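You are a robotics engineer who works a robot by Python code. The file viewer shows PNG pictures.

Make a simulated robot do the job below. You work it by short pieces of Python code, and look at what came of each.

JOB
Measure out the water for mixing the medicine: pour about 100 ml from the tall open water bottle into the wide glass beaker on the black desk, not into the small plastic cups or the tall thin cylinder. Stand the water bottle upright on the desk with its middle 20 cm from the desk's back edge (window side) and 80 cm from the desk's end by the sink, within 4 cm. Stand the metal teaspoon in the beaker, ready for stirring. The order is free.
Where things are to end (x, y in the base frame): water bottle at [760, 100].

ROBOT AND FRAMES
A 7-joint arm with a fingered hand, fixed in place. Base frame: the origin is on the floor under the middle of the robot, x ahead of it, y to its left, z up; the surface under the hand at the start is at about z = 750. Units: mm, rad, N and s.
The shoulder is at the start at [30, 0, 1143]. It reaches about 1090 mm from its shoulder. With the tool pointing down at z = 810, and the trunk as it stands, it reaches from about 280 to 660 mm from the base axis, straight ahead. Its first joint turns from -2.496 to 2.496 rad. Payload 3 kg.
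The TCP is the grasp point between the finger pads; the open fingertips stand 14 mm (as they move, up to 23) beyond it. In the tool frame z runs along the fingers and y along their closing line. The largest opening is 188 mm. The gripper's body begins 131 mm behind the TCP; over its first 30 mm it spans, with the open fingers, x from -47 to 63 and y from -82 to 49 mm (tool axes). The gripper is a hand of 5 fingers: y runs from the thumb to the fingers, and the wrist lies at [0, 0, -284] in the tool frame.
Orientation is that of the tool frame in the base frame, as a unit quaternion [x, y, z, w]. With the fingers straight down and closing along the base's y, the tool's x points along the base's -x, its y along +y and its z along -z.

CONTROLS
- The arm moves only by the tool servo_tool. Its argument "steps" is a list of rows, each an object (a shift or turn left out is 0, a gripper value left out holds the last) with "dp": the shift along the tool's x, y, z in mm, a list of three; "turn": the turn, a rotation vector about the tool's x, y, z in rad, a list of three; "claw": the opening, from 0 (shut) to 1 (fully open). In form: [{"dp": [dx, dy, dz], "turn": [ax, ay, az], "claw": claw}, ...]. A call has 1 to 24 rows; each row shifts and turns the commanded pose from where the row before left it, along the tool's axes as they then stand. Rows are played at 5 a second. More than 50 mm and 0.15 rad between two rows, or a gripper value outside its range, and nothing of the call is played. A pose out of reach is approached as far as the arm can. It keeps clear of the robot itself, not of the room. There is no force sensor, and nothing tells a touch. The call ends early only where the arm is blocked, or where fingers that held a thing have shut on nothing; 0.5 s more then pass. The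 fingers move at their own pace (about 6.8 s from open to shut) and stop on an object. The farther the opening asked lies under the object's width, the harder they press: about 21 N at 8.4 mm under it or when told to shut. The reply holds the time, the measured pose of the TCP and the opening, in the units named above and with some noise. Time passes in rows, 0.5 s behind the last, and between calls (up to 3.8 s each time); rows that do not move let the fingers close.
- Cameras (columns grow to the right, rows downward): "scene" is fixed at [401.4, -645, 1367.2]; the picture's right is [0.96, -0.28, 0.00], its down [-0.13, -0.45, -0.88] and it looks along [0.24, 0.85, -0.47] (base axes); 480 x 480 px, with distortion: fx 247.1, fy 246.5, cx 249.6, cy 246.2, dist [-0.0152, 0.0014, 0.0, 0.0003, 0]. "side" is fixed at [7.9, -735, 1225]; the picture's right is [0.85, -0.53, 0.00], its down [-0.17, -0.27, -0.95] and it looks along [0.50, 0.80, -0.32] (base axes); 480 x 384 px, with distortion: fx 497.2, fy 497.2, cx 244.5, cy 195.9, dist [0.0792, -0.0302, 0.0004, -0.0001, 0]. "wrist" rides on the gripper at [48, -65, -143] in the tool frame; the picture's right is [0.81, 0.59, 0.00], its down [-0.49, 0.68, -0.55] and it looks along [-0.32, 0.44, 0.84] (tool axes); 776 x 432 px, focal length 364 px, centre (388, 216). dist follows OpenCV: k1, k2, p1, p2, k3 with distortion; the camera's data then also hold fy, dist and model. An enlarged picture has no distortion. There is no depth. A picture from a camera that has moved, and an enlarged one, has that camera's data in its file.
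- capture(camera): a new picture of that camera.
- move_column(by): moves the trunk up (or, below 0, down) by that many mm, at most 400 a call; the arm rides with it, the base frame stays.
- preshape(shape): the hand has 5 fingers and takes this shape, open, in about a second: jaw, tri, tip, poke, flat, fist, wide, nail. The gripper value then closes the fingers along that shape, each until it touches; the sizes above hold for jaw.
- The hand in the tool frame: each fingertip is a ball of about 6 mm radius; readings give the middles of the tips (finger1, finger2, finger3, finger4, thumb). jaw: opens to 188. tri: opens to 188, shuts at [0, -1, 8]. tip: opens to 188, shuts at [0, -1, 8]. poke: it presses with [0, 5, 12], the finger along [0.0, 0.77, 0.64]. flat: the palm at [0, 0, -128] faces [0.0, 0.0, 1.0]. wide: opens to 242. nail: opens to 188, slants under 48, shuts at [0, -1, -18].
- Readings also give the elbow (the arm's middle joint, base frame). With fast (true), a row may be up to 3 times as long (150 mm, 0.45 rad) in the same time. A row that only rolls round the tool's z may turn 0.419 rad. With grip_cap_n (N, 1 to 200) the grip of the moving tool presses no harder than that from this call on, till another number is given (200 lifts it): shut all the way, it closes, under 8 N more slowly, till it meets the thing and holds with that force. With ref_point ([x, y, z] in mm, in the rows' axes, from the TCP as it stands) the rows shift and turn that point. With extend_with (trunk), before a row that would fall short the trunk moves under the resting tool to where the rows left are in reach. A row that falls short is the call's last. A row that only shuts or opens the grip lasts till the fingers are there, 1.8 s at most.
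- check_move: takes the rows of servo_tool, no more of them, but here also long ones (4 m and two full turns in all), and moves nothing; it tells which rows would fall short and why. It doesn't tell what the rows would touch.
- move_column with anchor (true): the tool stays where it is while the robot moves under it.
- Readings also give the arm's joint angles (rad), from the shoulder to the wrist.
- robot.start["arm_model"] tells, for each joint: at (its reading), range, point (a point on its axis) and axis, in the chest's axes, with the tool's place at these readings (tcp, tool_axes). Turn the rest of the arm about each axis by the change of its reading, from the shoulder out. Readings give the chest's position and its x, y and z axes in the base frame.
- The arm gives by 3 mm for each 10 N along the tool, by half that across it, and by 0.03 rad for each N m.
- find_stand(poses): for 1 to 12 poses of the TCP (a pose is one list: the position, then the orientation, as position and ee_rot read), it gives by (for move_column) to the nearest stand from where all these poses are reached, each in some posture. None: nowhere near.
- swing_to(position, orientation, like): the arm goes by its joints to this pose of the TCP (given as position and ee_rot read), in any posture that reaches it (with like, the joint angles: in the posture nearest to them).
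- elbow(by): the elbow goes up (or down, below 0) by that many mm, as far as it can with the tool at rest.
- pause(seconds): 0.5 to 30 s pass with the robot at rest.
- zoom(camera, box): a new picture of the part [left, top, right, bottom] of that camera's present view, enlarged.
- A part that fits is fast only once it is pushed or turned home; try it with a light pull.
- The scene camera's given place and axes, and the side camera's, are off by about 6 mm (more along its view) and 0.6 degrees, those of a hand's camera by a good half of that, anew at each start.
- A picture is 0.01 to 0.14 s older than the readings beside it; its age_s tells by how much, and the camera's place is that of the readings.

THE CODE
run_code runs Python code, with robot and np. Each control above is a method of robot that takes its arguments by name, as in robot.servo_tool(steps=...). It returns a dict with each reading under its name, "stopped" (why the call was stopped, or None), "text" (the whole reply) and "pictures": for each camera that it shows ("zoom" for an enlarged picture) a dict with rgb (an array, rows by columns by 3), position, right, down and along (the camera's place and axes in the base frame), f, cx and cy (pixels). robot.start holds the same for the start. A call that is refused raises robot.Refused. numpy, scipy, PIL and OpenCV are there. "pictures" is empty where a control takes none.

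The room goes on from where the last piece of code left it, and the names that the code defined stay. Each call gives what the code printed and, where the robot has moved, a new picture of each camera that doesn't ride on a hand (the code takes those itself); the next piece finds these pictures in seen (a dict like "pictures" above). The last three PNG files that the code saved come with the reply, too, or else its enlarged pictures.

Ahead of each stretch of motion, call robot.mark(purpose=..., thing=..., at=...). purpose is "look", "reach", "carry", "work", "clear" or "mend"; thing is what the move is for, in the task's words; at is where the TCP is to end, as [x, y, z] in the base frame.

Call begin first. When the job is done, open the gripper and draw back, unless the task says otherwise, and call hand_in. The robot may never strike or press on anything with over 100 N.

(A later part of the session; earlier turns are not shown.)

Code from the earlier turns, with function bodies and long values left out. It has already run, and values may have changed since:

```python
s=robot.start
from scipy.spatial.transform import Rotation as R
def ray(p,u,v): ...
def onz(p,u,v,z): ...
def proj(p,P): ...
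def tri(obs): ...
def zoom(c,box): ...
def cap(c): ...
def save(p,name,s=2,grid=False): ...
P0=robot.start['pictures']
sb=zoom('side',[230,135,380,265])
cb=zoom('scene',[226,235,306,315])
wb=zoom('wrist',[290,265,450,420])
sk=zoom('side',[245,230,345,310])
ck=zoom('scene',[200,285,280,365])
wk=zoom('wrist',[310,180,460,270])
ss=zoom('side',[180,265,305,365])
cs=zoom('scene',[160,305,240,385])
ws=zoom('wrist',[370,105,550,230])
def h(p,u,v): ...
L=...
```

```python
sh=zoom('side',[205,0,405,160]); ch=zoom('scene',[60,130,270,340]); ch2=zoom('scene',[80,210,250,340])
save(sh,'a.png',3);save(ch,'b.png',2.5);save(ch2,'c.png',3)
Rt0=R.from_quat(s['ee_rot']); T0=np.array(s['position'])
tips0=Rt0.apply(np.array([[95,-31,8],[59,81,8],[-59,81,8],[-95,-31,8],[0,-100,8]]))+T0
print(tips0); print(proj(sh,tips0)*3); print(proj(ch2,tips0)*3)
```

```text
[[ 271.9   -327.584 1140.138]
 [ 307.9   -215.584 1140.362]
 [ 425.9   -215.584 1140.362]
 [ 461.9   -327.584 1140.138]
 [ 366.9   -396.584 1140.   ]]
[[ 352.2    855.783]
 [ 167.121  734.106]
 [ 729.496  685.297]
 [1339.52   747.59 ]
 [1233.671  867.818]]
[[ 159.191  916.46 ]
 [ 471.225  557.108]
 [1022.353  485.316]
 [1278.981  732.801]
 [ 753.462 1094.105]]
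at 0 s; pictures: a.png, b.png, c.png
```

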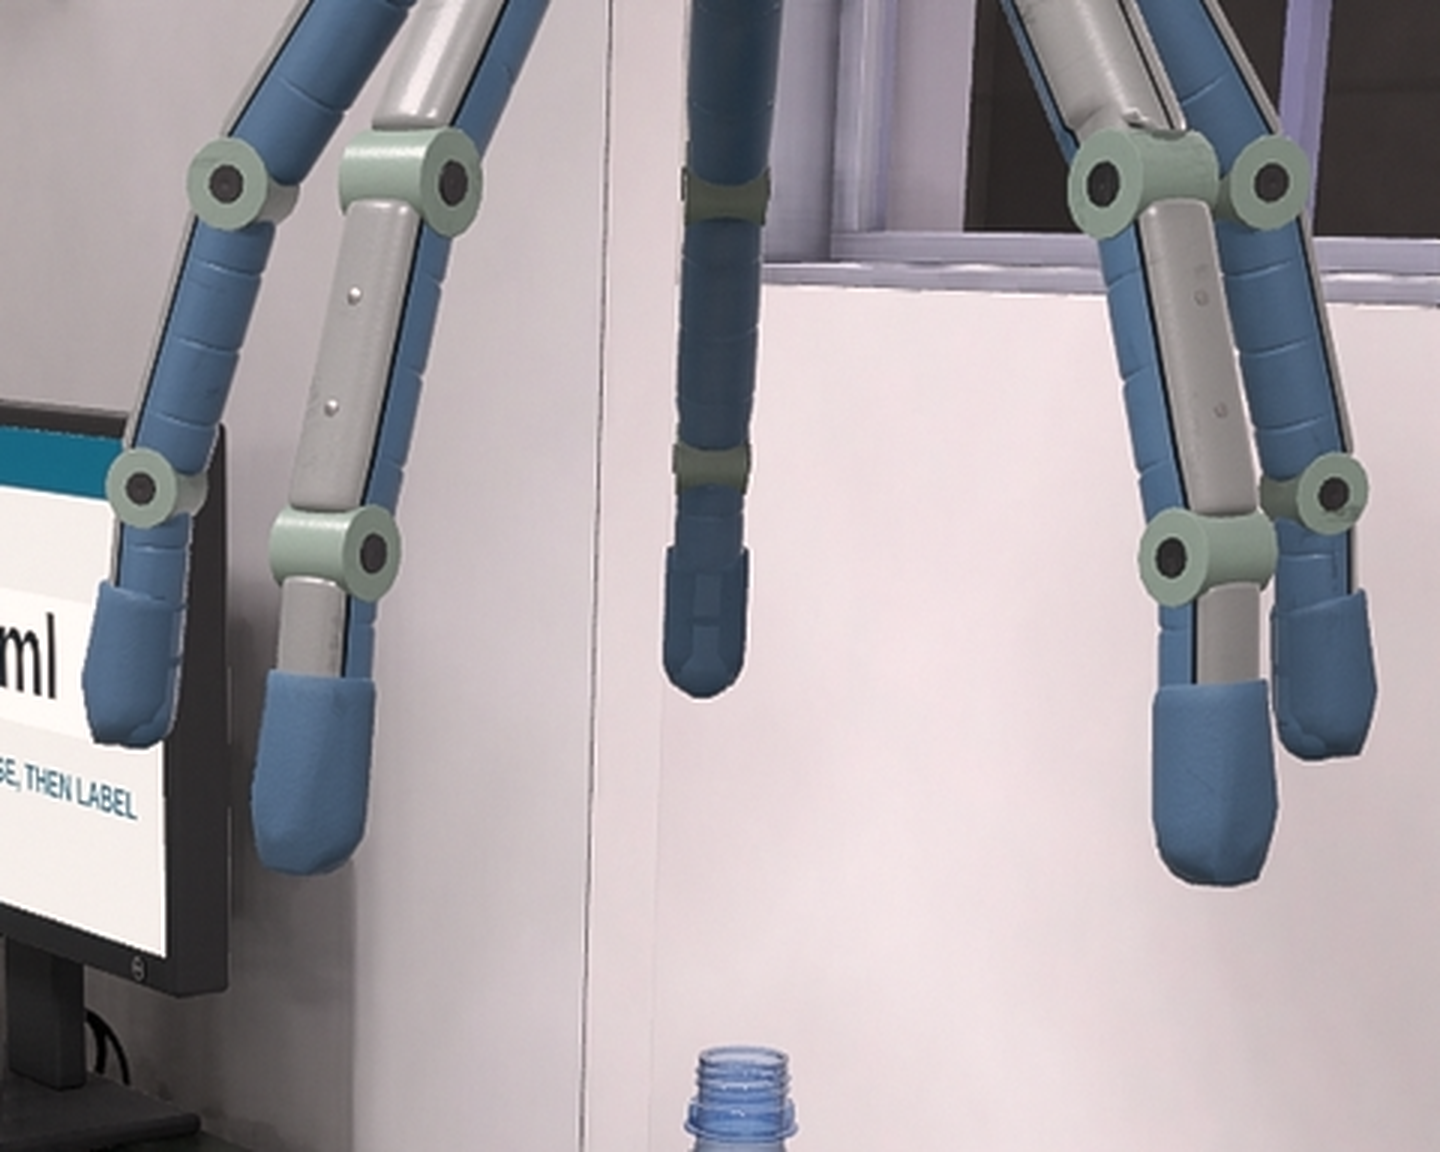

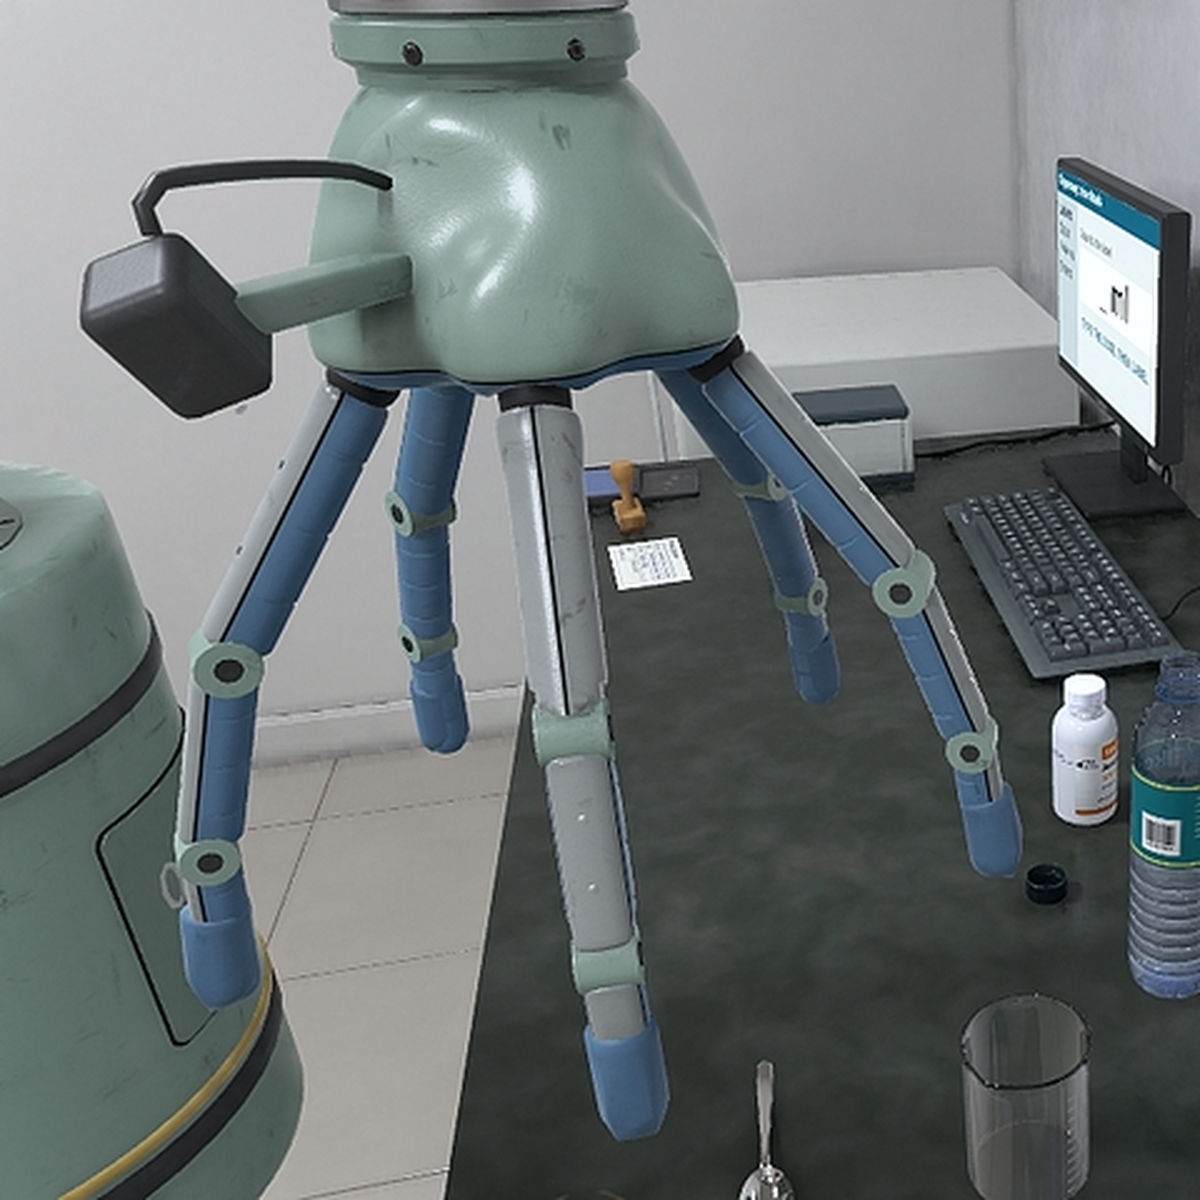

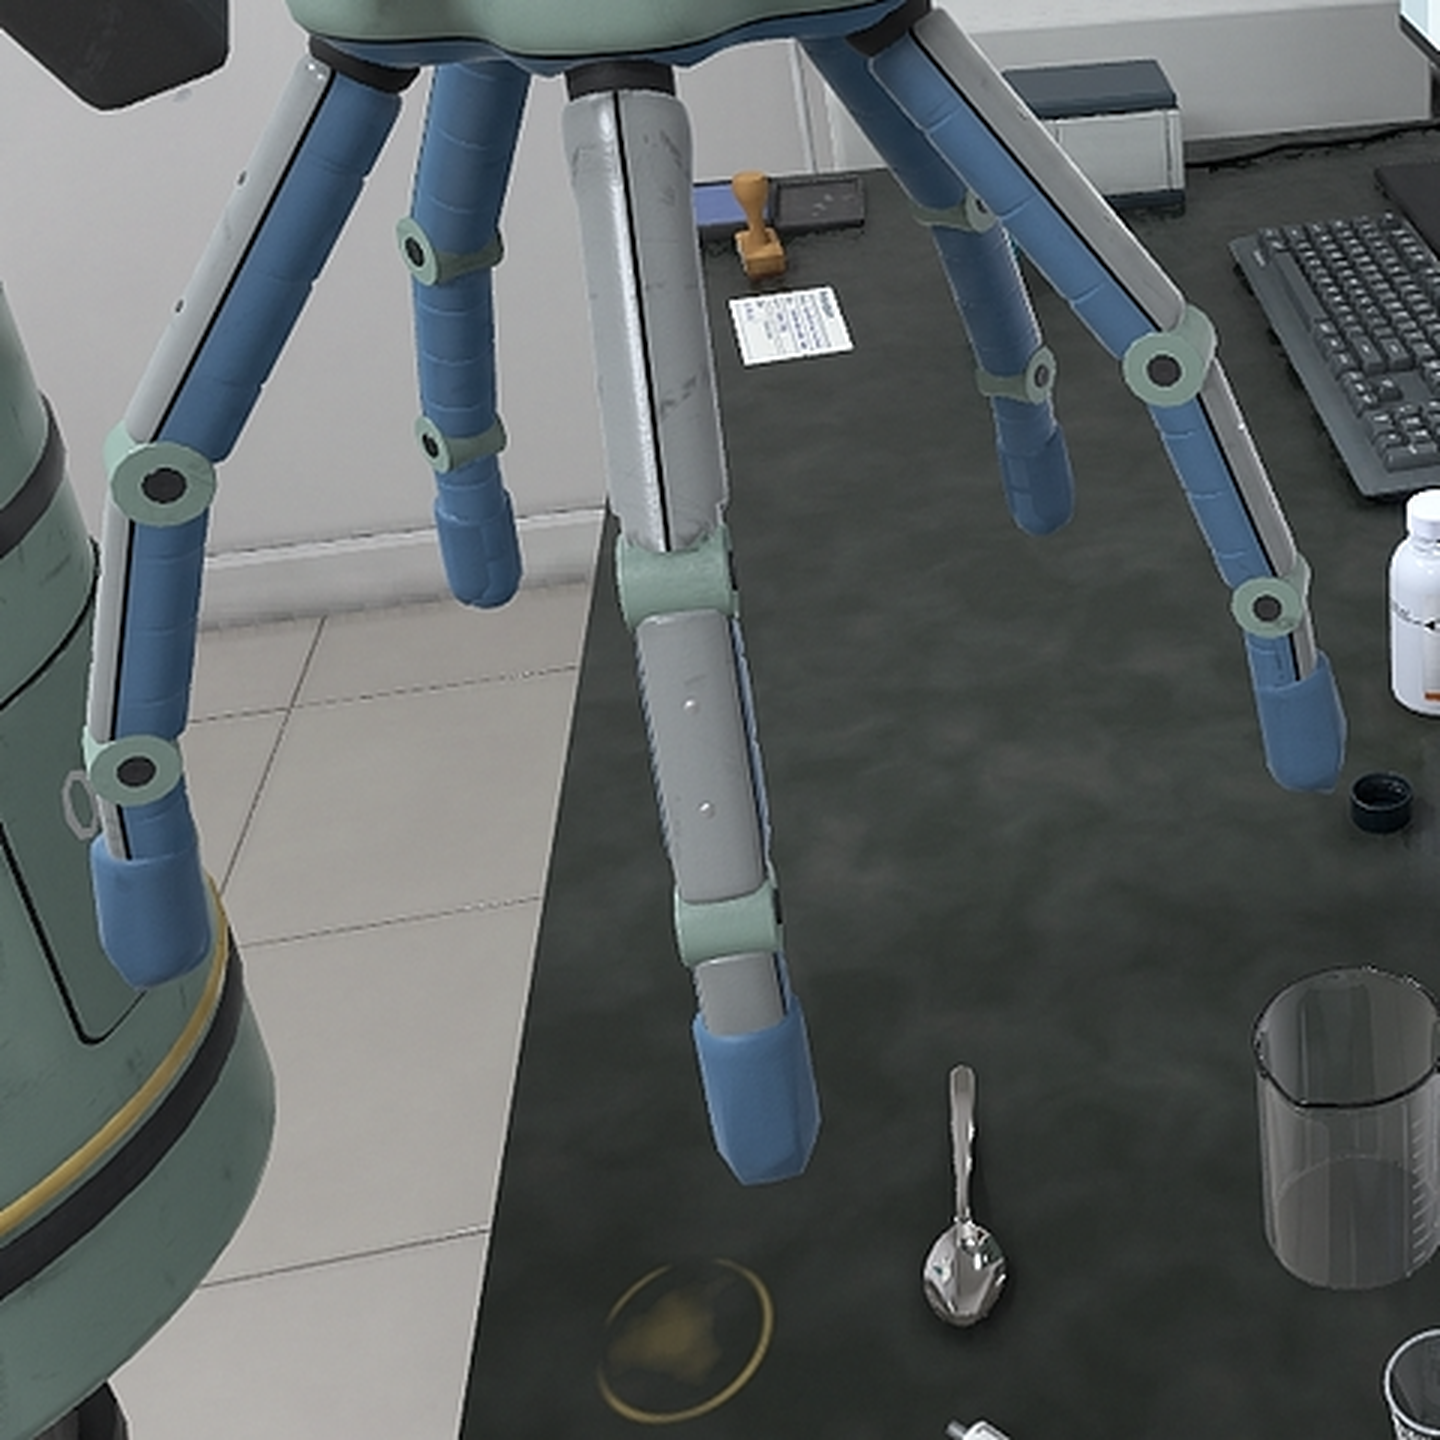

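```python
from scipy.optimize import least_squares
for p in (sb,sk,ss,sh,P0['side']): p['cam']='side'
for p in (cb,ck,cs,ch,ch2,P0['scene']): p['cam']='scene'
for p in (wb,wk,ws,P0['wrist']): p['cam']='wrist'
CAL={c:np.zeros(6) for c in ('side','scene','wrist')}
def cor(p,cal=None):
    c=(cal or CAL)[p['cam']]
    M=np.c_[p['right'],p['down'],p['along']]
    M2=M@R.from_rotvec(c[3:]).as_matrix()
    q=dict(p); q['position']=np.array(p['position'])+M@c[:3]; q['right'],q['down'],q['along']=M2.T
    return q
def zoom(c,box):
    p=robot.zoom(camera=c,box=[float(b) for b in box])['pictures']['zoom']; p['cam']=c; return p
def cap(c):
    p=robot.capture(camera=c)['pictures'][c]; p['cam']=c; return p
ang=dict(f1=-18,f2=54,f3=126,f4=198,th=270)
T0=np.array([367.2,-296.5,1148.6]);Rt0=R.from_quat([0,1,0,0])
tipobs=[(sh,'f1',310,829),(sh,'f2',130,708),(sh,'f3',703,662),(sh,'f4',1320,722),(sh,'th',1213,838),(ch2,'f1',155,942),(ch2,'f2',485,573),(ch2,'f3',1040,503),(ch2,'f4',1305,755),(ch2,'th',767,1128)]
k1obs=[(sh,'f2',226,183),(sh,'f1',454,181),(sh,'th',1102,184),(sh,'f4',1271,181),(ch2,'f1',163,484),(ch2,'f2',415,251),(ch2,'f3',978,207),(ch2,'f4',1163,369)]
k2obs=[(sh,'f2',140,488),(sh,'f1',373,553),(sh,'th',1169,556),(sh,'f4',1333,493),(ch2,'f1',135,770),(ch2,'f2',431,444),(ch2,'f3',1041,374),(ch2,'f4',1267,607)]
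def fpt(f,r,z,w,p):
    a=np.radians(ang[f]); c=T0+Rt0.apply([r*np.cos(a),r*np.sin(a),z]); t=Rt0.apply([-np.sin(a),np.cos(a),0])
    return c+t*w*np.sign(t@(p['position']-c))
L.pop('kbd',None)
L['ring']=[(ch2,686/3,1340/3),h(ws,1163,230),(P0['side'],168.5,332)]
names=list(L)
def res(x):
    cal={c:x[6*i:6*i+6] for i,c in enumerate(('side','scene','wrist'))}
    r=[]
    for c,k in (('side',1),('scene',1),('wrist',.6)):
        r+=list(cal[c]/(k*np.array([3.5,3.5,6,.006,.006,.006])))
    g=x[18:24]
    for ob,(rr,zz,ww),sg in ((tipobs,(100,8,0),1.0),(k1obs,g[:3],.4),(k2obs,g[3:],.4)):
        for p,f,u,v in ob:
            P=fpt(f,rr,zz,ww,p); q=cor(p,cal); o,d=ray(q,u/3,v/3); r+=list(np.cross(P-o,d)/sg)
    for i,n in enumerate(names):
        P=x[24+3*i:27+3*i]
        for p,u,v in L[n]:
            o,d=ray(cor(p,cal),u,v); r+=list(np.cross(P-o,d)/0.7)
        if n=='ring': r.append((P[2]-750)/3)
    return np.array(r)
x0=np.r_[np.zeros(18),85,-70,8,98,-28,7,np.concatenate([tri(L[n])[0] for n in names])]
sol=least_squares(res,x0,x_scale='jac'); x=sol.x
print(sol.cost,len(sol.fun)); print(x[:18].reshape(3,6)*[1,1,1,57.3,57.3,57.3]); print(x[18:24])
CAL={c:x[6*i:6*i+6] for i,c in enumerate(('side','scene','wrist'))}
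def tric(obs): return tri([(cor(p),u,v) for p,u,v in obs])
for n in names: print(n,*tric(L[n]))
```

```text
36.88589430202306 208
[[ 4.115  1.087  8.405 -0.126  0.17   0.062]
 [-2.673  0.235  7.04   0.618 -0.312 -0.046]
 [ 1.284  0.054  2.954 -0.173  0.157 -0.141]]
[ 79.723 -72.934   6.669  95.272 -27.682   6.248]
spoon_end [386.865  34.388 754.651] [0.3, 0.2, 0.4]
spoon_tip [ 377.362 -105.6    764.163] [1.9, 0.1, 2.0]
spoon_neck [381.042 -58.224 765.807] [0.9, 0.4, 0.6]
syr_tip [ 370.088 -141.783  759.098] [0.2, 0.3, 0.2]
syr_pl [ 427.438 -209.745  758.928] [0.3, 0.2, 0.3]
spout [ 497.47  -114.081  844.626] [1.5, 0.7, 1.0]
cap [595.239 153.181 768.195] [0.4, 0.5, 0.6]
medtop [651.505 250.852 866.321] [0.3, 0.1, 0.2]
barcodeTL [626.196  32.104 895.04 ] [0.1, 0.1]
barcodeTR [645.712  16.977 894.788] [0.3, 0.1, 0.2]
barcodeBR [644.745  15.461 869.539] [0.1, 0.1, 0.0]
mouth [654.038  45.444 987.422] [0.0, 0.0]
ring [281.529 -73.572 751.563] [0.3, 0.4, 0.2]
at 0 s; pictures: none, as the robot has not moved
```

```python
def fitcircle(obs,x0,fixz=None):
    def f(x):
        z=fixz if fixz is not None else x[2]
        return [np.linalg.norm(onz(cor(p),u,v,z)[:2]-x[:2])-x[3] for p,u,v in obs]
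    s_=least_squares(f,x0); return s_.x,np.round(s_.fun,1)
rim=[h(sk,287,178),h(sk,664,185),h(sk,470,98),h(sk,340,120),h(sk,610,128),h(ck,335,340),h(ck,614,325),h(ck,480,233),h(ck,380,263),h(ck,580,262),h(wk,544,595),h(wk,984,595),h(wk,765,773),h(wk,615,728),h(wk,920,722)]
print(fitcircle(rim,[520,-82,845,36]))
bot=[h(sk,460,706),h(sk,330,675),h(sk,600,678),h(ck,480,694),h(ck,390,668),h(ck,570,667),h(wk,770,133),h(wk,650,168),h(wk,900,178)]
print(fitcircle(bot,[520,-82,752,35]))
inb=[h(sk,463,532),h(sk,545,548),h(sk,370,545),h(ck,480,503),h(ck,410,520),h(wk,770,440),h(wk,645,390),h(wk,925,345)]
print(fitcircle(inb,[520,-82,752,35]))
# bottle profile
B=np.array([654.0,45.4])
def rz(p,u,v,B=B):
    o,d=ray(cor(p),u,v); t=((B-o[:2])@d[:2])/(d[:2]@d[:2]); P=o+t*d
    return round(float(np.cross(np.r_[d[:2]/np.linalg.norm(d[:2]),0],np.r_[P[:2]-B,0])[2]),1), round(P[2],1)
for o in [h(sb,461,75),h(sb,534,77),h(sb,449,128),h(sb,543,131),h(sb,457,148),h(sb,532,151),h(sb,425,185),h(sb,560,190),h(sb,407,250),h(sb,577,255),h(sb,401,430),h(sb,567,430),h(sb,397,600),h(sb,559,600),h(sb,553,680),
   h(cb,449,130),h(cb,543,130),h(cb,386,320),h(cb,592,320),h(cb,383,500),h(cb,583,510),h(cb,379,740),h(cb,571,740)]:
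    print(o[1:],rz(*o))
print(onz(cor(cb),475/2,844/2,753))
a=zoom('side',[266,140,346,204]);b=zoom('side',[266,195,346,259]);c=zoom('wrist',[305,275,435,347])
save(a,'a.png');save(b,'b.png');save(c,'c.png')
sb1,sb2=a,b
```

```text
(array([524.056, -87.013, 845.859,  35.057]), array([-0.1,  0.1,  0.4, -0.9,  0. ,  0.4, -0.3,  0.2, -0.1,  0.4, -0.2,
        0.2, -0.1,  0.1,  0.1]))
(array([524.803, -85.15 , 752.558,  34.877]), array([-0.1,  0.1,  0.2, -0.2,  0.4, -0.1, -0. ,  0. , -0.3]))
(array([524.509, -86.2  , 753.297,  31.045]), array([ 0.2,  0.3, -1.2, -0.3,  1.3,  0.5, -0.4, -0.6]))
(230.5, 37.5) (12.4, np.float64(987.1))
(267.0, 38.5) (-12.7, np.float64(987.1))
(224.5, 64.0) (15.8, np.float64(968.1))
(271.5, 65.5) (-16.7, np.float64(968.1))
(228.5, 74.0) (12.8, np.float64(961.0))
(266.0, 75.5) (-13.2, np.float64(960.8))
(212.5, 92.5) (23.5, np.float64(947.3))
(280.0, 95.0) (-23.5, np.float64(947.1))
(203.5, 125.0) (29.1, np.float64(923.3))
(288.5, 127.5) (-30.5, np.float64(923.8))
(200.5, 215.0) (29.1, np.float64(855.4))
(283.5, 215.0) (-30.2, np.float64(858.2))
(198.5, 300.0) (28.6, np.float64(788.7))
(279.5, 300.0) (-30.5, np.float64(792.0))
(276.5, 340.0) (-29.8, np.float64(759.8))
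(224.5, 65.0) (13.0, np.float64(986.1))
(271.5, 65.0) (-13.0, np.float64(987.2))
(193.0, 160.0) (29.6, np.float64(924.5))
(296.0, 160.0) (-29.3, np.float64(927.2))
(191.5, 250.0) (29.6, np.float64(862.1))
(291.5, 255.0) (-29.7, np.float64(861.7))
(189.5, 370.0) (29.6, np.float64(772.1))
(285.5, 370.0) (-29.8, np.float64(775.9))
[646.637  21.651 753.   ]
at 0 s; pictures: a.png, b.png, c.png
```

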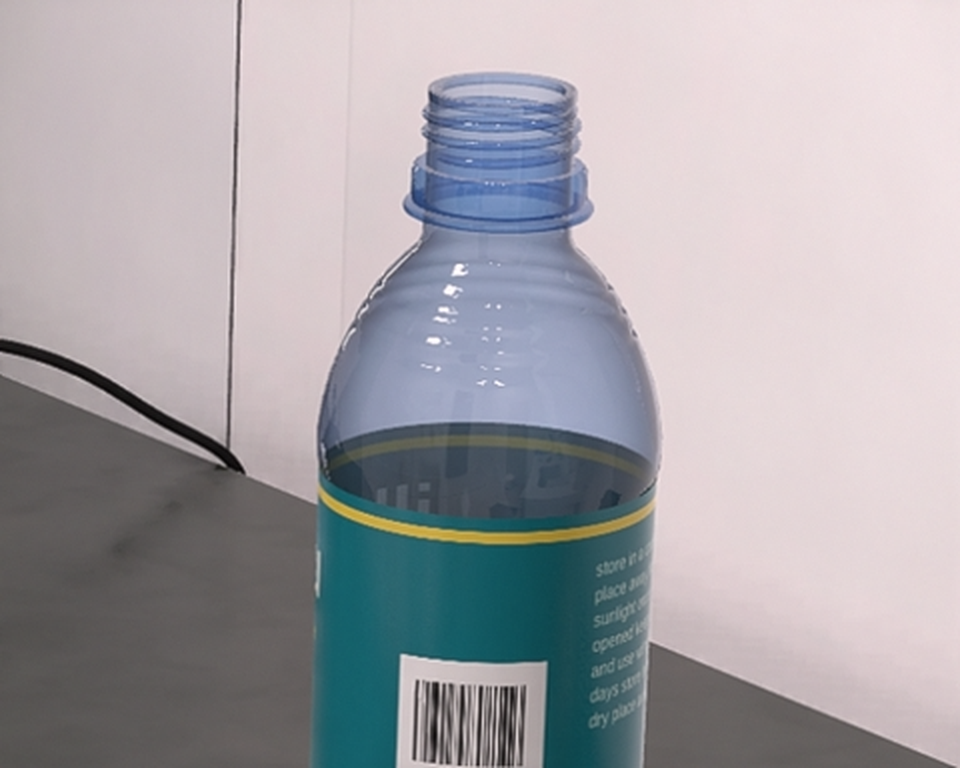

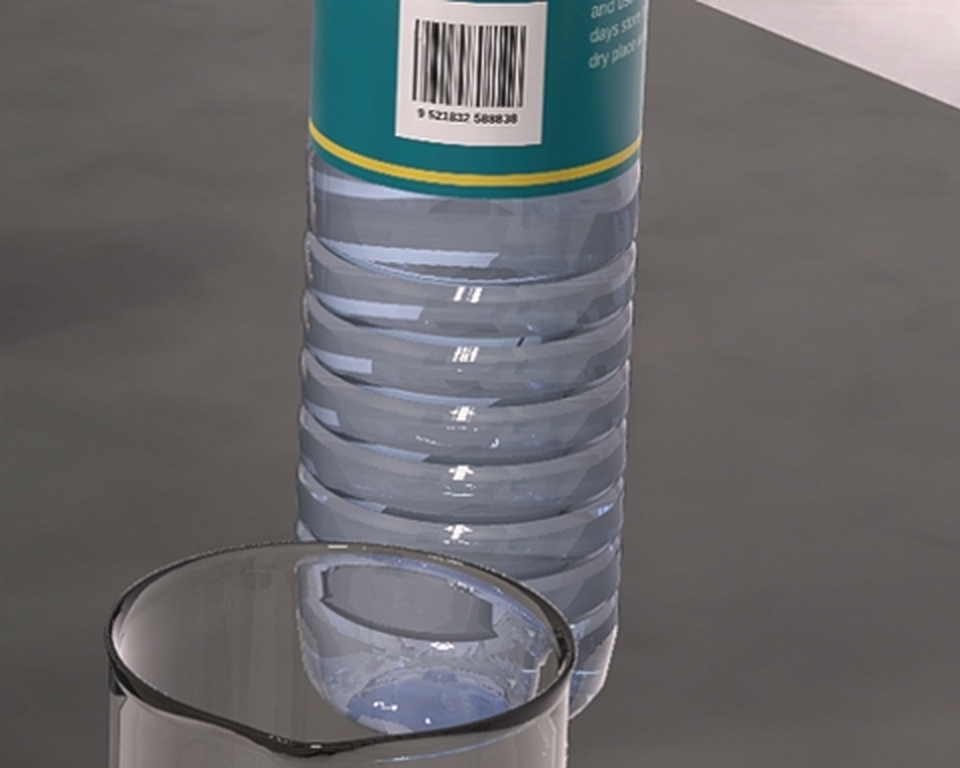

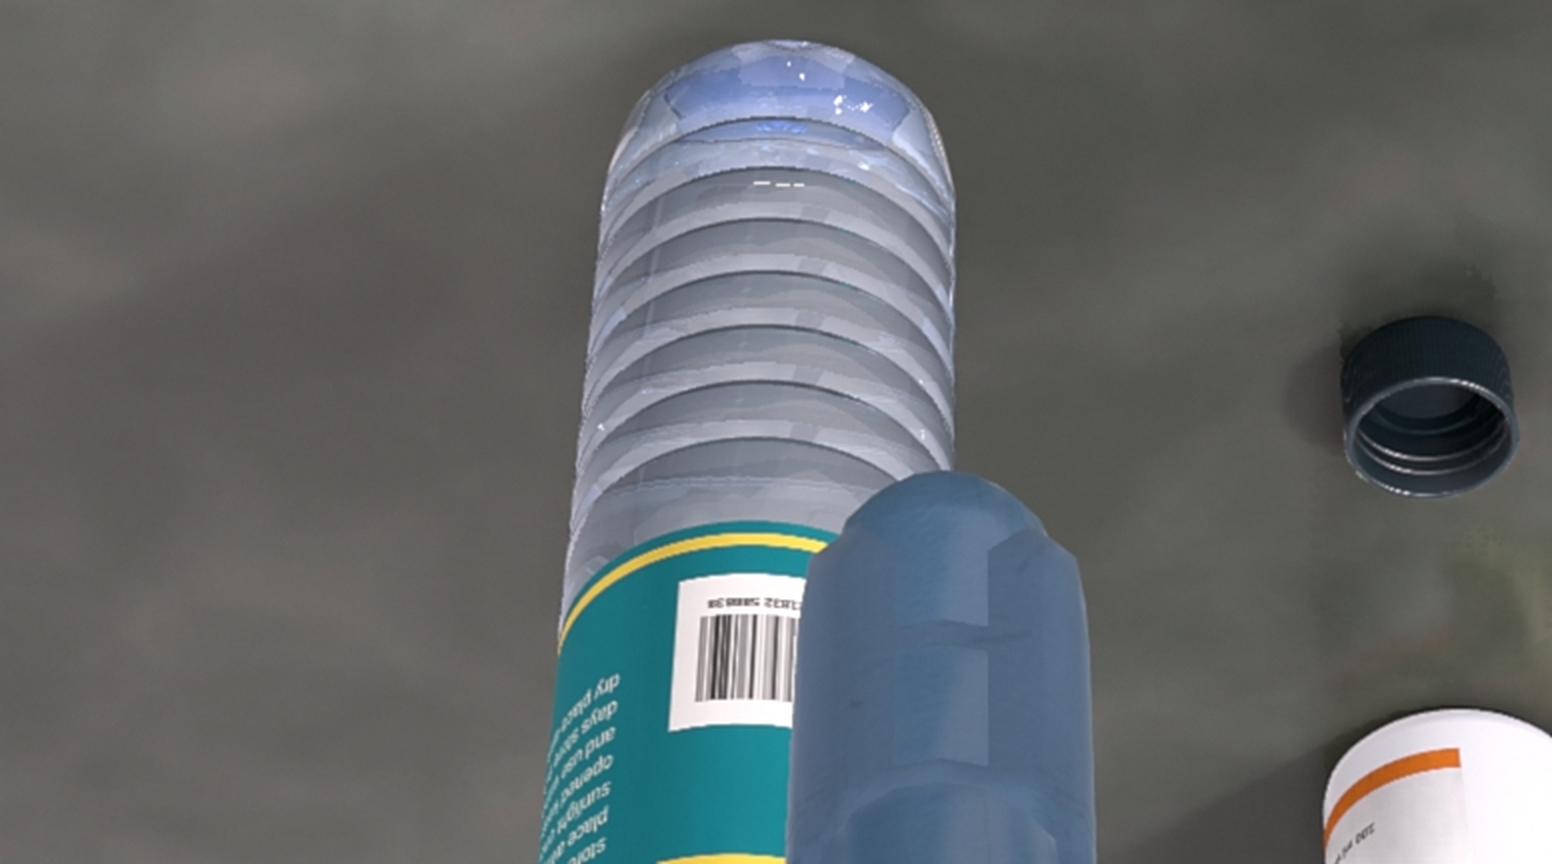

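```python
sc=cor(P0['scene']); sd=cor(P0['side'])
print('front edge',onz(sc,118,478,751),onz(sc,151,252,751),onz(sd,66,256,751),onz(sd,146,383,751))
print('back edge',onz(cor(cb),960/2,272/2,751),onz(cor(sb),960/2,505/2,751),onz(cor(wb),0,296/2,751))
for p,u,v in [(P0['scene'],111,320),(P0['scene'],100,285),(P0['scene'],84,228),(P0['side'],68,300),(P0['side'],46,125),(P0['side'],70,330),(P0['scene'],110,395)]:
    print('trunk',rz(p,u,v,np.zeros(2)))
for n,o in {'c1':[(P0['scene'],251,353),(P0['wrist'],341,177)],'c2':[(P0['scene'],281,352),(P0['wrist'],294,194)],'c3':[(P0['scene'],271,376),(P0['wrist'],290,149)]}.items(): print(n,tric(o))
print('med2',onz(sc,367,391,751),onz(sc,412,415,751),'cyl',onz(sc,412,485,751))
def Rside(psi,th=0,pitch=0):
    # tool z horizontal at yaw psi, tool x up, rolled th about tool z
    M=R.from_matrix(np.array([[0,0,1],[0,-1,0],[1,0,0]],float).T)
    return R.from_euler('z',psi,degrees=True)*R.from_euler('y',pitch,degrees=True)*M*R.from_euler('z',th,degrees=True)
print(Rside(0).as_matrix())
G=np.array([0,16.2,-8.]); LIP=np.array([129,16.2+11,-8.]); K=np.array([524.2,-86.7])
def pose(p,Rr): return [float(a) for a in np.r_[p,Rr.as_quat()]]
for pg,pp,pl in [(0,0,5),(-10,-10,0),(-15,-20,0),(-15,-30,0)]:
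    ps=[]
    Rg=Rside(pg); Tg=np.r_[B,858]-Rg.apply(G)
    ps+=[pose(Tg,Rg),pose(Tg-Rg.apply([0,0,70]),Rg)]
    for th,zl in ((70,885),(92,860)):
        Rp=Rside(pp,th); d=Rside(pp).apply([0,1,0]); ps.append(pose(np.r_[K,zl]-12*d-Rp.apply(LIP),Rp))
    Rl=Rside(pl); ps.append(pose(np.array([760,100,858])-Rl.apply(G),Rl))
    print(pg,pp,pl,robot.find_stand(poses=ps)['text'])
    print([robot.find_stand(poses=[p_]).get('by') for p_ in ps])
```

```text
front edge [ 211.932 -368.55   751.   ] [212.306 571.973 751.   ] [211.772 307.157 751.   ] [ 206.775 -167.804  751.   ]
back edge [953.833 299.789 751.   ] [954.997  85.081 751.   ] [956.343 -57.644 751.   ]
trunk (-140.5, np.float64(789.0))
trunk (-143.7, np.float64(926.5))
trunk (-151.5, np.float64(1108.8))
trunk (-146.5, np.float64(830.8))
trunk (-147.1, np.float64(1095.4))
trunk (-144.4, np.float64(779.2))
trunk (-58.4, np.float64(460.6))
c1 (array([ 528.329, -193.145,  790.885]), [0.9, 0.9])
c2 (array([ 608.091, -213.174,  790.984]), [1.5, 1.5])
c3 (array([ 558.118, -272.411,  791.532]), [0.1, 0.1])
med2 [ 788.545 -352.478  751.   ] [ 850.773 -430.685  751.   ] cyl [ 747.845 -531.212  751.   ]
[[ 0.  0.  1.]
 [ 0. -1.  0.]
 [ 1.  0.  0.]]
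0 0 5 by: -100.0
[-100.0, -100.0, -100.0, -100.0, -100.0]
-10 -10 0 by: -100.0
[-100.0, -100.0, -100.0, 0.0, -100.0]
-15 -20 0 by: -100.0
[-100.0, -100.0, -100.0, 0.0, -100.0]
-15 -30 0 by: -100.0
[-100.0, -100.0, -100.0, 0.0, -100.0]
at 0 s; pictures: scene, side
```

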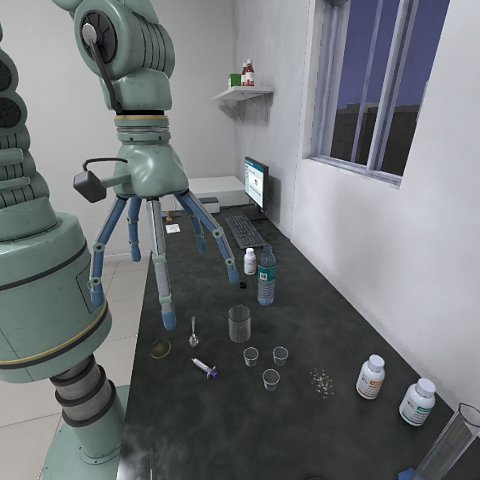

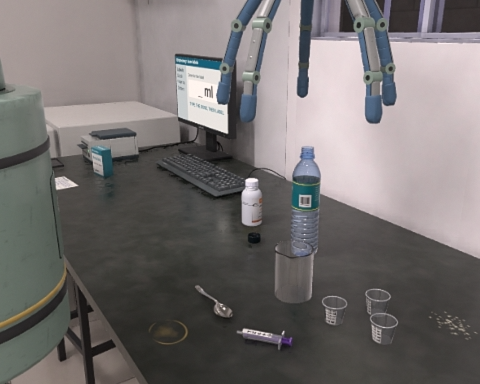

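```python
def rows_between(p0,R0,p1,R1):
    return {'dp':[float(a) for a in R0.inv().apply(p1-p0)],'turn':[float(a) for a in (R0.inv()*R1).as_rotvec()]}
def chain(p0,R0,ps):
    out=[]
    for e in ps:
        r_=rows_between(p0,R0,np.array(e[0],float),e[1])
        if len(e)>2 and e[2] is not None: r_['claw']=float(e[2])
        out.append(r_); p0,R0=np.array(e[0],float),e[1]
    return out
def plan(pg,pp,pl,thmax=95):
    Rg=Rside(pg); Tg=np.r_[B,858]-Rg.apply(G)
    ps=[(Tg-Rg.apply([0,0,75])+[0,0,120],Rg),(Tg-Rg.apply([0,0,60]),Rg),(Tg,Rg),(Tg+[0,0,60],Rg)]
    for th,zl in ((50,940),(70,885),(82,865),(88,862),(thmax,860)):
        Rp=Rside(pp,th); d=Rside(pp).apply([0,1,0]); ps.append((np.r_[K,zl]-12*d-Rp.apply(LIP),Rp))
    Rl=Rside(pl); Tl=np.array([760,100,858])-Rl.apply(G)
    ps+=[(Tl+[0,0,60],Rl),(Tl,Rl),(Tl-Rl.apply([0,0,70]),Rl)]
    return ps
for dz in (130,200):
  for pg,pp,pl in [(-20,-20,0),(0,0,0)]:
    ps=[(p+[0,0,dz],r_) for p,r_ in plan(pg,pp,pl)]
    r=robot.check_move(steps=chain(T0,Rt0,ps)); print(dz,pg,pp,pl,r['text'])
print(r.keys())
```

```text
130 -20 -20 0 every row is in reach
fingertips at the last pose, as now bent (base frame): [[706.0, 147.0, 1083.0], [706.0, 35.0, 1047.0], [706.0, 35.0, 929.0], [706.0, 147.0, 893.0], [706.0, 216.0, 988.0]]
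130 0 0 0 would fall short: row 1, 2 (row 1: joint 4 at its end (1 is at the shoulder); short by 159.0 mm and 1.204 rad; another posture of the arm reaches the last pose; with extend_with the robot looks for a place from which the rows are in reach)
fingertips at the last pose, as now bent (base frame): [[706.0, 147.0, 1083.0], [706.0, 35.0, 1047.0], [706.0, 35.0, 929.0], [706.0, 147.0, 893.0], [706.0, 216.0, 988.0]]
200 -20 -20 0 every row is in reach
fingertips at the last pose, as now bent (base frame): [[706.0, 147.0, 1153.0], [706.0, 35.0, 1117.0], [706.0, 35.0, 999.0], [706.0, 147.0, 963.0], [706.0, 216.0, 1058.0]]
200 0 0 0 would fall short: row 1, 2, 5, 6, 7, 8, 9, 10 (row 1: joint 3, 4 at its end (1 is at the shoulder); short by 179.0 mm and 1.361 rad; another posture of the arm reaches the last pose; with extend_with the robot looks for a place from which the rows are in reach)
fingertips at the last pose, as now bent (base frame): [[706.0, 147.0, 1153.0], [706.0, 35.0, 1117.0], [706.0, 35.0, 999.0], [706.0, 147.0, 963.0], [706.0, 216.0, 1058.0]]
dict_keys(['stopped', 'text', 'would fall short', 'fingertips at the last pose, as now bent (base frame)', 'pictures'])
at 0 s; pictures: scene, side
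```

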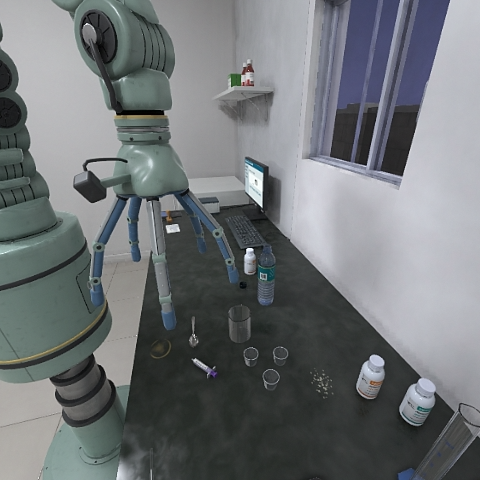

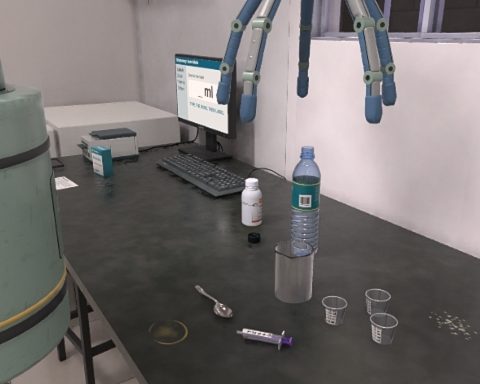

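```python
AM=robot.start['arm_model']; RNG=np.array(AM['range'])
def rot(ax,a):
    c,s_=np.cos(a),np.sin(a)
    return {'x':np.array([[1,0,0],[0,c,-s_],[0,s_,c]]),'y':np.array([[c,0,s_],[0,1,0],[-s_,0,c]]),'z':np.array([[c,-s_,0],[s_,c,0],[0,0,1]])}[ax]
def FK(q,cz=1228.5,S=60.6,L5=56.4):
    p=np.array([30,0,cz]);M=rot('z',-q[0]);pts=[p]
    for ax,a,n in (('y',q[1],3),('x',q[2],2),('y',q[3],4)):
        for i in range(n):
            M=M@rot(ax,a);p=p+M[:,2]*S;pts.append(p)
    M=M@rot('z',q[4]);p=p+M[:,2]*L5;pts.append(p)
    for l in (S,S,283.8):
        M=M@rot('y',q[5]);p=p+M[:,2]*l;pts.append(p)
    M=M@rot('z',q[6]+np.pi/2)
    return p,M,np.array(pts)
p,M,pts=FK(AM['at']);print(p,M);print(pts-[0,0,1228.5])
def IK(p,Rr,q0,cz):
    Mt=Rr.as_matrix(); w=np.array([1,3,2,4,1,3,1]); mid=RNG.mean(1); hr=(RNG[:,1]-RNG[:,0])/2
    def f(q):
        a,M,_=FK(q,cz); return np.r_[a-p,300*R.from_matrix(Mt.T@M).as_rotvec(),3*w*(q-q0),0.7*((q-mid)/hr)**3]
    s_=least_squares(f,np.clip(q0,RNG[:,0]+1e-6,RNG[:,1]-1e-6),bounds=(RNG[:,0],RNG[:,1])); return s_.x,np.linalg.norm(s_.fun[:6])
# pour model
prof=np.array([[2,22],[6,27],[14,28.8],[172,29.1],[184,27],[196,22.8],[205,16.5],[210,11.5],[213,10.8],[236,10.8]])
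zz,xx,yy=np.meshgrid(np.arange(2.5,236,1.),np.arange(-29.75,30,.5),np.arange(-29.5,30,1.),indexing='ij')
m=np.hypot(xx,yy)<np.interp(zz,prof[:,0],prof[:,1]); VZ,VX=zz[m],xx[m]
def Vhold(th,head=0):
    t=np.radians(th); return ((VZ*np.cos(t)-VX*np.sin(t))<236*np.cos(t)-10.8*np.sin(t)+head).sum()*.5/1000
print('total',m.sum()*.5/1000,[(hh,round((VZ<hh).sum()*.5/1000)) for hh in (100,110,120,140,160)])
print([(t,round(Vhold(t))) for t in (50,60,65,70,72,74,76,78,80,82,84,86,88,90,92)])
```

```text
[ 367.418 -296.437 1148.827] [[-1.  0. -0.]
 [ 0.  1.  0.]
 [ 0.  0. -1.]]
[[  30.       0.       0.   ]
 [  37.836   -4.654   59.911]
 [  53.33   -13.858  117.769]
 [  76.128  -27.4    172.259]
 [  93.363  -49.562  225.964]
 [ 104.536  -79.704  277.335]
 [ 131.478 -117.71   316.091]
 [ 170.743 -158.719  337.276]
 [ 217.311 -197.488  338.181]
 [ 265.226 -229.057  318.69 ]
 [ 309.82  -258.439  300.55 ]
 [ 347.12  -283.018  259.6  ]
 [ 367.487 -296.444  204.127]
 [ 367.418 -296.437  -79.673]]
total 520.418 [(100, 253), (110, 279), (120, 306), (140, 359), (160, 412)]
[(50, 516), (60, 506), (65, 496), (70, 478), (72, 468), (74, 455), (76, 439), (78, 416), (80, 385), (82, 342), (84, 292), (86, 239), (88, 185), (90, 132), (92, 87)]
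at 0 s; pictures: none, as the robot has not moved
```

```python
from scipy.interpolate import CubicSpline, PchipInterpolator
from scipy.spatial.transform import Slerp, RotationSpline
def handpts(r=100):
    P=[]
    rr=r if np.ndim(r) else [r]*5
    for (f,a),r_ in zip(ang.items(),rr):
        a=np.radians(a); kn=np.array([[36,-135],[80-(100-r_)*.3,-73],[r_-4,-28],[r_,8]])
        for i in range(3):
            for t in np.linspace(0,1,5):
                k=kn[i]*(1-t)+kn[i+1]*t; P.append([k[0]*np.cos(a),k[0]*np.sin(a),k[1],8])
    P+=[[0,0,-160,50],[0,0,-200,42],[0,0,-240,45],[0,0,-284,55],[52,-70,-153,24]]
    return np.array(P)
OBS={'beaker':(524.2,-86.7,40,847),'bottle':(654,45.4,30,988),'med':(651.5,250.9,24,867),'cap':(595,153,15,769),'c1':(528,-193,22,792),'c2':(608,-213,22,792),'c3':(558,-272,22,792),'cyl':(748,-535,45,1080),'med2':(789,-352,32,870)}
def clearance(p,Rr,HP,cz,skip=()):
    W=Rr.apply(HP[:,:3])+p; out={}
    for n,(x_,y_,r_,zt) in list(OBS.items())+[('trunk',(0,0,152,cz-110))]:
        if n in skip: continue
        dr=np.hypot(W[:,0]-x_,W[:,1]-y_)-r_; dz=W[:,2]-zt
        d=np.where((dr>0)&(dz>0),np.hypot(dr,dz),np.maximum(dr,dz))-HP[:,3]; out[n]=d.min()
    out['desk']=(W[:,2]-HP[:,3]-751).min()
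    o=sorted(out.items(),key=lambda t:t[1])[:3]
    return [(n,round(float(v))) for n,v in o]
def report(ps,q,cz,HP,skip=(),p0=None):
    prev=p0
    for e in ps:
        q,err=IK(e[0],e[1],q,cz)
        st='' if prev is None else '%.0f %.2f'%(np.linalg.norm(e[0]-prev[0]),(prev[1].inv()*e[1]).magnitude())
        print(np.round(e[0]),st,np.round(q,2),round(err,1),clearance(e[0],e[1],HP,cz,skip)); prev=e
    return q
DZ=150; cz=1228.5-DZ
Ts=T0-[0,0,DZ]
Rg=Rside(-20); Tg=np.r_[B,858]-Rg.apply(G)
Tpre=Tg+Rg.apply([12,-7,-75])
W0=Ts+Rt0.apply([0,0,-284]); W1=Tpre+Rg.apply([0,0,-284]); print(W0,W1,(Rt0.inv()*Rg).magnitude())
sl=Slerp([0,1],R.concatenate([Rt0,Rg]))
def bez(P,t):
    P=[np.array(a,float) for a in P]
    while len(P)>1: P=[a*(1-t)+b*t for a,b in zip(P[:-1],P[1:])]
    return P[0]
def ease(n,k=2):
    w=np.minimum(1,np.minimum(np.arange(1,n+1),np.arange(n,0,-1))/(k+.5)); return np.cumsum(w)/w.sum()
ps=[]
for t in ease(24):
    Rr=sl(min(t,1)); Wp=bez([W0,W0+[30,170,0],W1+[20,-30,260],W1],t); ps.append((Wp+Rr.apply([0,0,284]),Rr))
q=report(ps,np.array(AM['at']),cz,handpts(90),p0=(Ts,Rt0))
print()
q=report(plan(-20,-20,0,90)[2:],q,cz,handpts([65,65,65,65,20]),skip=('bottle',))
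```

```text
[ 367.2 -296.5 1282.6] [332.103 187.25  870.   ] 2.8953957368108614
[ 367. -298.  999.] 1 0.05 [ 0.53  0.15  0.16  0.37 -0.35  0.4  -2.15] 0.0 [('beaker', 186), ('c1', 209), ('c3', 212)]
[ 368. -299.  999.] 2 0.10 [ 0.51  0.13  0.14  0.39 -0.4   0.38 -2.15] 0.0 [('beaker', 184), ('c1', 206), ('c3', 211)]
[ 370. -300. 1000.] 3 0.13 [ 0.48  0.12  0.12  0.41 -0.46  0.35 -2.13] 0.0 [('beaker', 181), ('c1', 202), ('c3', 210)]
[ 373. -300. 1002.] 4 0.13 [ 0.45  0.11  0.09  0.44 -0.52  0.32 -2.1 ] 0.0 [('beaker', 178), ('c1', 198), ('c3', 208)]
[ 379. -298. 1004.] 6 0.13 [ 0.41  0.1   0.05  0.46 -0.57  0.3  -2.06] 0.0 [('beaker', 175), ('c1', 195), ('desk', 205)]
[ 386. -294. 1006.] 8 0.13 [ 0.37  0.09  0.01  0.49 -0.63  0.27 -2.01] 0.0 [('beaker', 172), ('c1', 191), ('desk', 200)]
[ 394. -288. 1008.] 11 0.13 [ 0.31  0.09 -0.04  0.51 -0.68  0.25 -1.94] 0.0 [('beaker', 167), ('c1', 186), ('desk', 195)]
[ 404. -279. 1011.] 13 0.13 [ 0.25  0.08 -0.09  0.53 -0.73  0.22 -1.87] 0.0 [('beaker', 161), ('c1', 181), ('desk', 191)]
[ 416. -269. 1013.] 16 0.13 [ 0.18  0.09 -0.15  0.55 -0.78  0.2  -1.78] 0.0 [('beaker', 154), ('c1', 176), ('desk', 188)]
[ 428. -255. 1015.] 18 0.13 [ 0.09  0.09 -0.21  0.56 -0.81  0.18 -1.69] 0.0 [('beaker', 145), ('c1', 169), ('desk', 185)]
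[ 442. -240. 1016.] 21 0.13 [ 0.01  0.1  -0.27  0.58 -0.85  0.17 -1.6 ] 0.0 [('beaker', 135), ('c1', 162), ('desk', 182)]
[ 456. -222. 1016.] 23 0.13 [-0.09  0.12 -0.33  0.59 -0.88  0.16 -1.51] 0.0 [('beaker', 123), ('c1', 155), ('desk', 178)]
[ 471. -201. 1015.] 25 0.13 [-0.17  0.14 -0.39  0.59 -0.9   0.16 -1.42] 0.0 [('beaker', 110), ('c1', 148), ('desk', 175)]
[ 486. -178. 1013.] 28 0.13 [-0.26  0.17 -0.43  0.6  -0.93  0.16 -1.34] 0.0 [('beaker', 95), ('c1', 141), ('bottle', 154)]
[ 502. -153. 1008.] 30 0.13 [-0.33  0.2  -0.47  0.6  -0.95  0.17 -1.28] 0.0 [('beaker', 81), ('bottle', 131), ('c1', 135)]
[ 517. -126. 1001.] 32 0.13 [-0.38  0.23 -0.5   0.59 -0.97  0.19 -1.23] 0.0 [('beaker', 67), ('bottle', 108), ('c1', 130)]
[532. -98. 992.] 33 0.13 [-0.42  0.26 -0.52  0.59 -1.    0.21 -1.2 ] 0.0 [('beaker', 56), ('bottle', 83), ('c1', 127)]
[546. -68. 981.] 35 0.13 [-0.45  0.29 -0.53  0.57 -1.03  0.24 -1.19] 0.0 [('beaker', 47), ('bottle', 48), ('c1', 127)]
[559. -37. 966.] 36 0.13 [-0.46  0.32 -0.55  0.56 -1.07  0.27 -1.2 ] 0.0 [('bottle', 6), ('beaker', 36), ('c1', 131)]
[571.  -6. 949.] 38 0.13 [-0.45  0.36 -0.55  0.54 -1.12  0.31 -1.22] 0.0 [('bottle', -11), ('beaker', 22), ('desk', 115)]
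[581.  25. 928.] 39 0.13 [-0.42  0.39 -0.55  0.51 -1.19  0.36 -1.25] 0.0 [('bottle', 11), ('beaker', 20), ('desk', 90)]
[590.  55. 904.] 40 0.13 [-0.39  0.43 -0.55  0.49 -1.28  0.41 -1.3 ] 0.0 [('bottle', 14), ('beaker', 42), ('cap', 62)]
[596.  79. 882.] 33 0.10 [-0.35  0.46 -0.54  0.47 -1.38  0.45 -1.35] 0.0 [('bottle', 29), ('cap', 32), ('desk', 38)]
[599.  90. 870.] 17 0.05 [-0.34  0.48 -0.52  0.46 -1.44  0.48 -1.38] 0.0 [('cap', 17), ('desk', 25), ('bottle', 39)]

[667.  58. 858.]  [-0.11  0.5  -0.46  0.42 -1.76  0.51 -1.5 ] 0.0 [('desk', 33), ('cap', 35), ('beaker', 81)]
[667.  58. 918.] 60 0.00 [-0.23  0.43 -0.46  0.47 -1.69  0.45 -1.42] 0.0 [('cap', 82), ('beaker', 86), ('desk', 93)]
[576.  31. 878.] 103 0.87 [-0.37  0.48 -0.54  0.53 -1.42  0.45 -0.25] 0.1 [('beaker', 23), ('desk', 50), ('cap', 90)]
[580.  44. 866.] 18 0.35 [-0.34  0.49 -0.54  0.5  -1.43  0.47  0.03] 0.0 [('desk', 41), ('beaker', 42), ('cap', 76)]
[581.  45. 874.] 8 0.21 [-0.36  0.48 -0.54  0.51 -1.42  0.46  0.24] 0.0 [('beaker', 51), ('desk', 54), ('cap', 72)]
[580.  44. 885.] 11 0.10 [-0.4   0.47 -0.53  0.52 -1.42  0.45  0.38] 0.0 [('beaker', 55), ('desk', 68), ('cap', 78)]
[580.  43. 887.] 3 0.03 [-0.41  0.47 -0.52  0.53 -1.43  0.45  0.42] 0.0 [('beaker', 56), ('desk', 72), ('cap', 81)]
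[768. 116. 918.] 204 1.60 [ 0.09  0.44 -0.43  0.41 -2.38  0.46 -1.49] 0.2 [('med', 74), ('desk', 93), ('cap', 101)]
[768. 116. 858.] 60 0.00 [ 0.14  0.51 -0.38  0.37 -2.51  0.49 -1.62] 0.0 [('desk', 33), ('med', 42), ('cap', 42)]
[698. 116. 858.] 70 0.00 [ 0.    0.49 -0.45  0.45 -2.25  0.54 -1.38] 0.0 [('cap', 22), ('desk', 33), ('med', 51)]
at 0 s; pictures: none, as the robot has not moved
```

```python
Rg=Rside(-17); Tg=np.r_[B,858]-Rg.apply(G)
Tpre=Tg+Rg.apply([12,-7,-62])
sl=Slerp([0,1],R.concatenate([Rt0,Rg]))
ps=[]
for t in ease(24):
    Rr=sl(min(t,1)); Pp=bez([Ts,Ts+[40,130,30],[490,30,1050],Tpre+Rg.apply([55,0,-60]),Tpre],t); ps.append((Pp,Rr,1-0.11*t))
q=report(ps,np.array(AM['at']),cz,handpts(92),p0=(Ts,Rt0))
app=ps
full=app[3::4]+plan(-17,-20,0,92)[2:]
print(robot.check_move(steps=chain(T0,Rt0,[(e[0]+[0,0,DZ],e[1]) for e in full]))['text'])
print(robot.check_move(steps=chain(T0,Rt0,[(e[0]+[0,0,DZ],e[1]) for e in app]))['text'])
```

```text
[ 370. -287. 1001.] 10 0.05 [ 0.51  0.14  0.16  0.37 -0.34  0.4  -2.13] 0.0 [('beaker', 179), ('c1', 208), ('c3', 211)]
[ 376. -268. 1005.] 21 0.10 [ 0.46  0.12  0.13  0.4  -0.37  0.38 -2.08] 0.0 [('beaker', 167), ('c1', 205), ('c3', 210)]
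[ 385. -242. 1009.] 27 0.13 [ 0.37  0.1   0.08  0.43 -0.4   0.36 -2.01] 0.0 [('beaker', 154), ('c1', 203), ('trunk', 207)]
[ 395. -216. 1013.] 28 0.13 [ 0.27  0.09  0.04  0.45 -0.42  0.34 -1.94] 0.0 [('beaker', 143), ('trunk', 202), ('c1', 203)]
[ 405. -190. 1016.] 28 0.13 [ 0.16  0.08 -0.01  0.47 -0.44  0.33 -1.88] 0.0 [('beaker', 134), ('trunk', 200), ('c1', 205)]
[ 415. -163. 1018.] 29 0.13 [ 0.04  0.08 -0.05  0.48 -0.45  0.32 -1.81] 0.0 [('beaker', 126), ('trunk', 200), ('bottle', 206)]
[ 426. -137. 1018.] 28 0.13 [-0.07  0.09 -0.1   0.49 -0.47  0.32 -1.75] 0.0 [('beaker', 120), ('bottle', 174), ('trunk', 201)]
[ 438. -111. 1017.] 28 0.13 [-0.18  0.11 -0.14  0.49 -0.48  0.32 -1.7 ] 0.0 [('beaker', 115), ('bottle', 144), ('desk', 196)]
[ 449.  -86. 1015.] 28 0.13 [-0.27  0.12 -0.18  0.48 -0.49  0.33 -1.66] 0.0 [('beaker', 111), ('bottle', 117), ('desk', 188)]
[ 461.  -62. 1011.] 27 0.13 [-0.35  0.15 -0.21  0.48 -0.51  0.33 -1.63] 0.0 [('bottle', 94), ('beaker', 107), ('desk', 179)]
[ 473.  -40. 1006.] 26 0.13 [-0.42  0.17 -0.24  0.47 -0.53  0.34 -1.6 ] 0.0 [('bottle', 75), ('beaker', 104), ('desk', 169)]
[485. -18. 999.] 25 0.13 [-0.47  0.2  -0.28  0.47 -0.56  0.35 -1.58] 0.0 [('bottle', 61), ('beaker', 101), ('desk', 159)]
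[496.   1. 991.] 24 0.13 [-0.51  0.23 -0.3   0.46 -0.6   0.35 -1.56] 0.0 [('bottle', 52), ('beaker', 98), ('desk', 148)]
[508.  19. 981.] 23 0.13 [-0.53  0.25 -0.33  0.45 -0.65  0.36 -1.55] 0.0 [('bottle', 49), ('beaker', 95), ('desk', 137)]
[520.  35. 971.] 22 0.13 [-0.55  0.28 -0.36  0.45 -0.7   0.37 -1.53] 0.0 [('bottle', 37), ('beaker', 92), ('desk', 126)]
[531.  49. 959.] 21 0.13 [-0.55  0.31 -0.39  0.44 -0.76  0.37 -1.51] 0.0 [('bottle', 27), ('beaker', 88), ('desk', 115)]
[543.  60. 947.] 20 0.13 [-0.55  0.33 -0.42  0.44 -0.84  0.38 -1.48] 0.0 [('bottle', 31), ('beaker', 85), ('desk', 104)]
[554.  70. 934.] 20 0.13 [-0.53  0.36 -0.44  0.44 -0.92  0.38 -1.45] 0.0 [('bottle', 44), ('beaker', 81), ('cap', 92)]
[565.  77. 921.] 19 0.13 [-0.51  0.38 -0.47  0.44 -1.01  0.39 -1.42] 0.0 [('bottle', 45), ('cap', 73), ('beaker', 78)]
[576.  82. 908.] 18 0.13 [-0.48  0.41 -0.49  0.45 -1.12  0.41 -1.39] 0.0 [('bottle', 34), ('cap', 56), ('desk', 72)]
[586.  85. 895.] 17 0.13 [-0.43  0.43 -0.51  0.45 -1.23  0.42 -1.35] 0.0 [('bottle', 29), ('cap', 40), ('desk', 55)]
[597.  86. 883.] 16 0.13 [-0.38  0.46 -0.52  0.46 -1.36  0.45 -1.33] 0.0 [('cap', 27), ('bottle', 29), ('desk', 40)]
[605.  84. 874.] 12 0.10 [-0.33  0.47 -0.53  0.47 -1.47  0.47 -1.31] 0.0 [('cap', 20), ('desk', 29), ('bottle', 30)]
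[609.  83. 870.] 6 0.05 [-0.31  0.48 -0.52  0.48 -1.53  0.48 -1.31] 0.0 [('cap', 19), ('desk', 24), ('bottle', 31)]
every row is in reach
fingertips at the last pose, as now bent (base frame): [[706.0, 147.0, 1103.0], [706.0, 35.0, 1067.0], [706.0, 35.0, 949.0], [706.0, 147.0, 913.0], [706.0, 216.0, 1008.0]]
every row is in reach
fingertips at the last pose, as now bent (base frame): [[626.0, 111.0, 1115.0], [593.0, 4.0, 1079.0], [593.0, 4.0, 961.0], [626.0, 111.0, 925.0], [646.0, 177.0, 1020.0]]
at 0 s; pictures: scene, side
```

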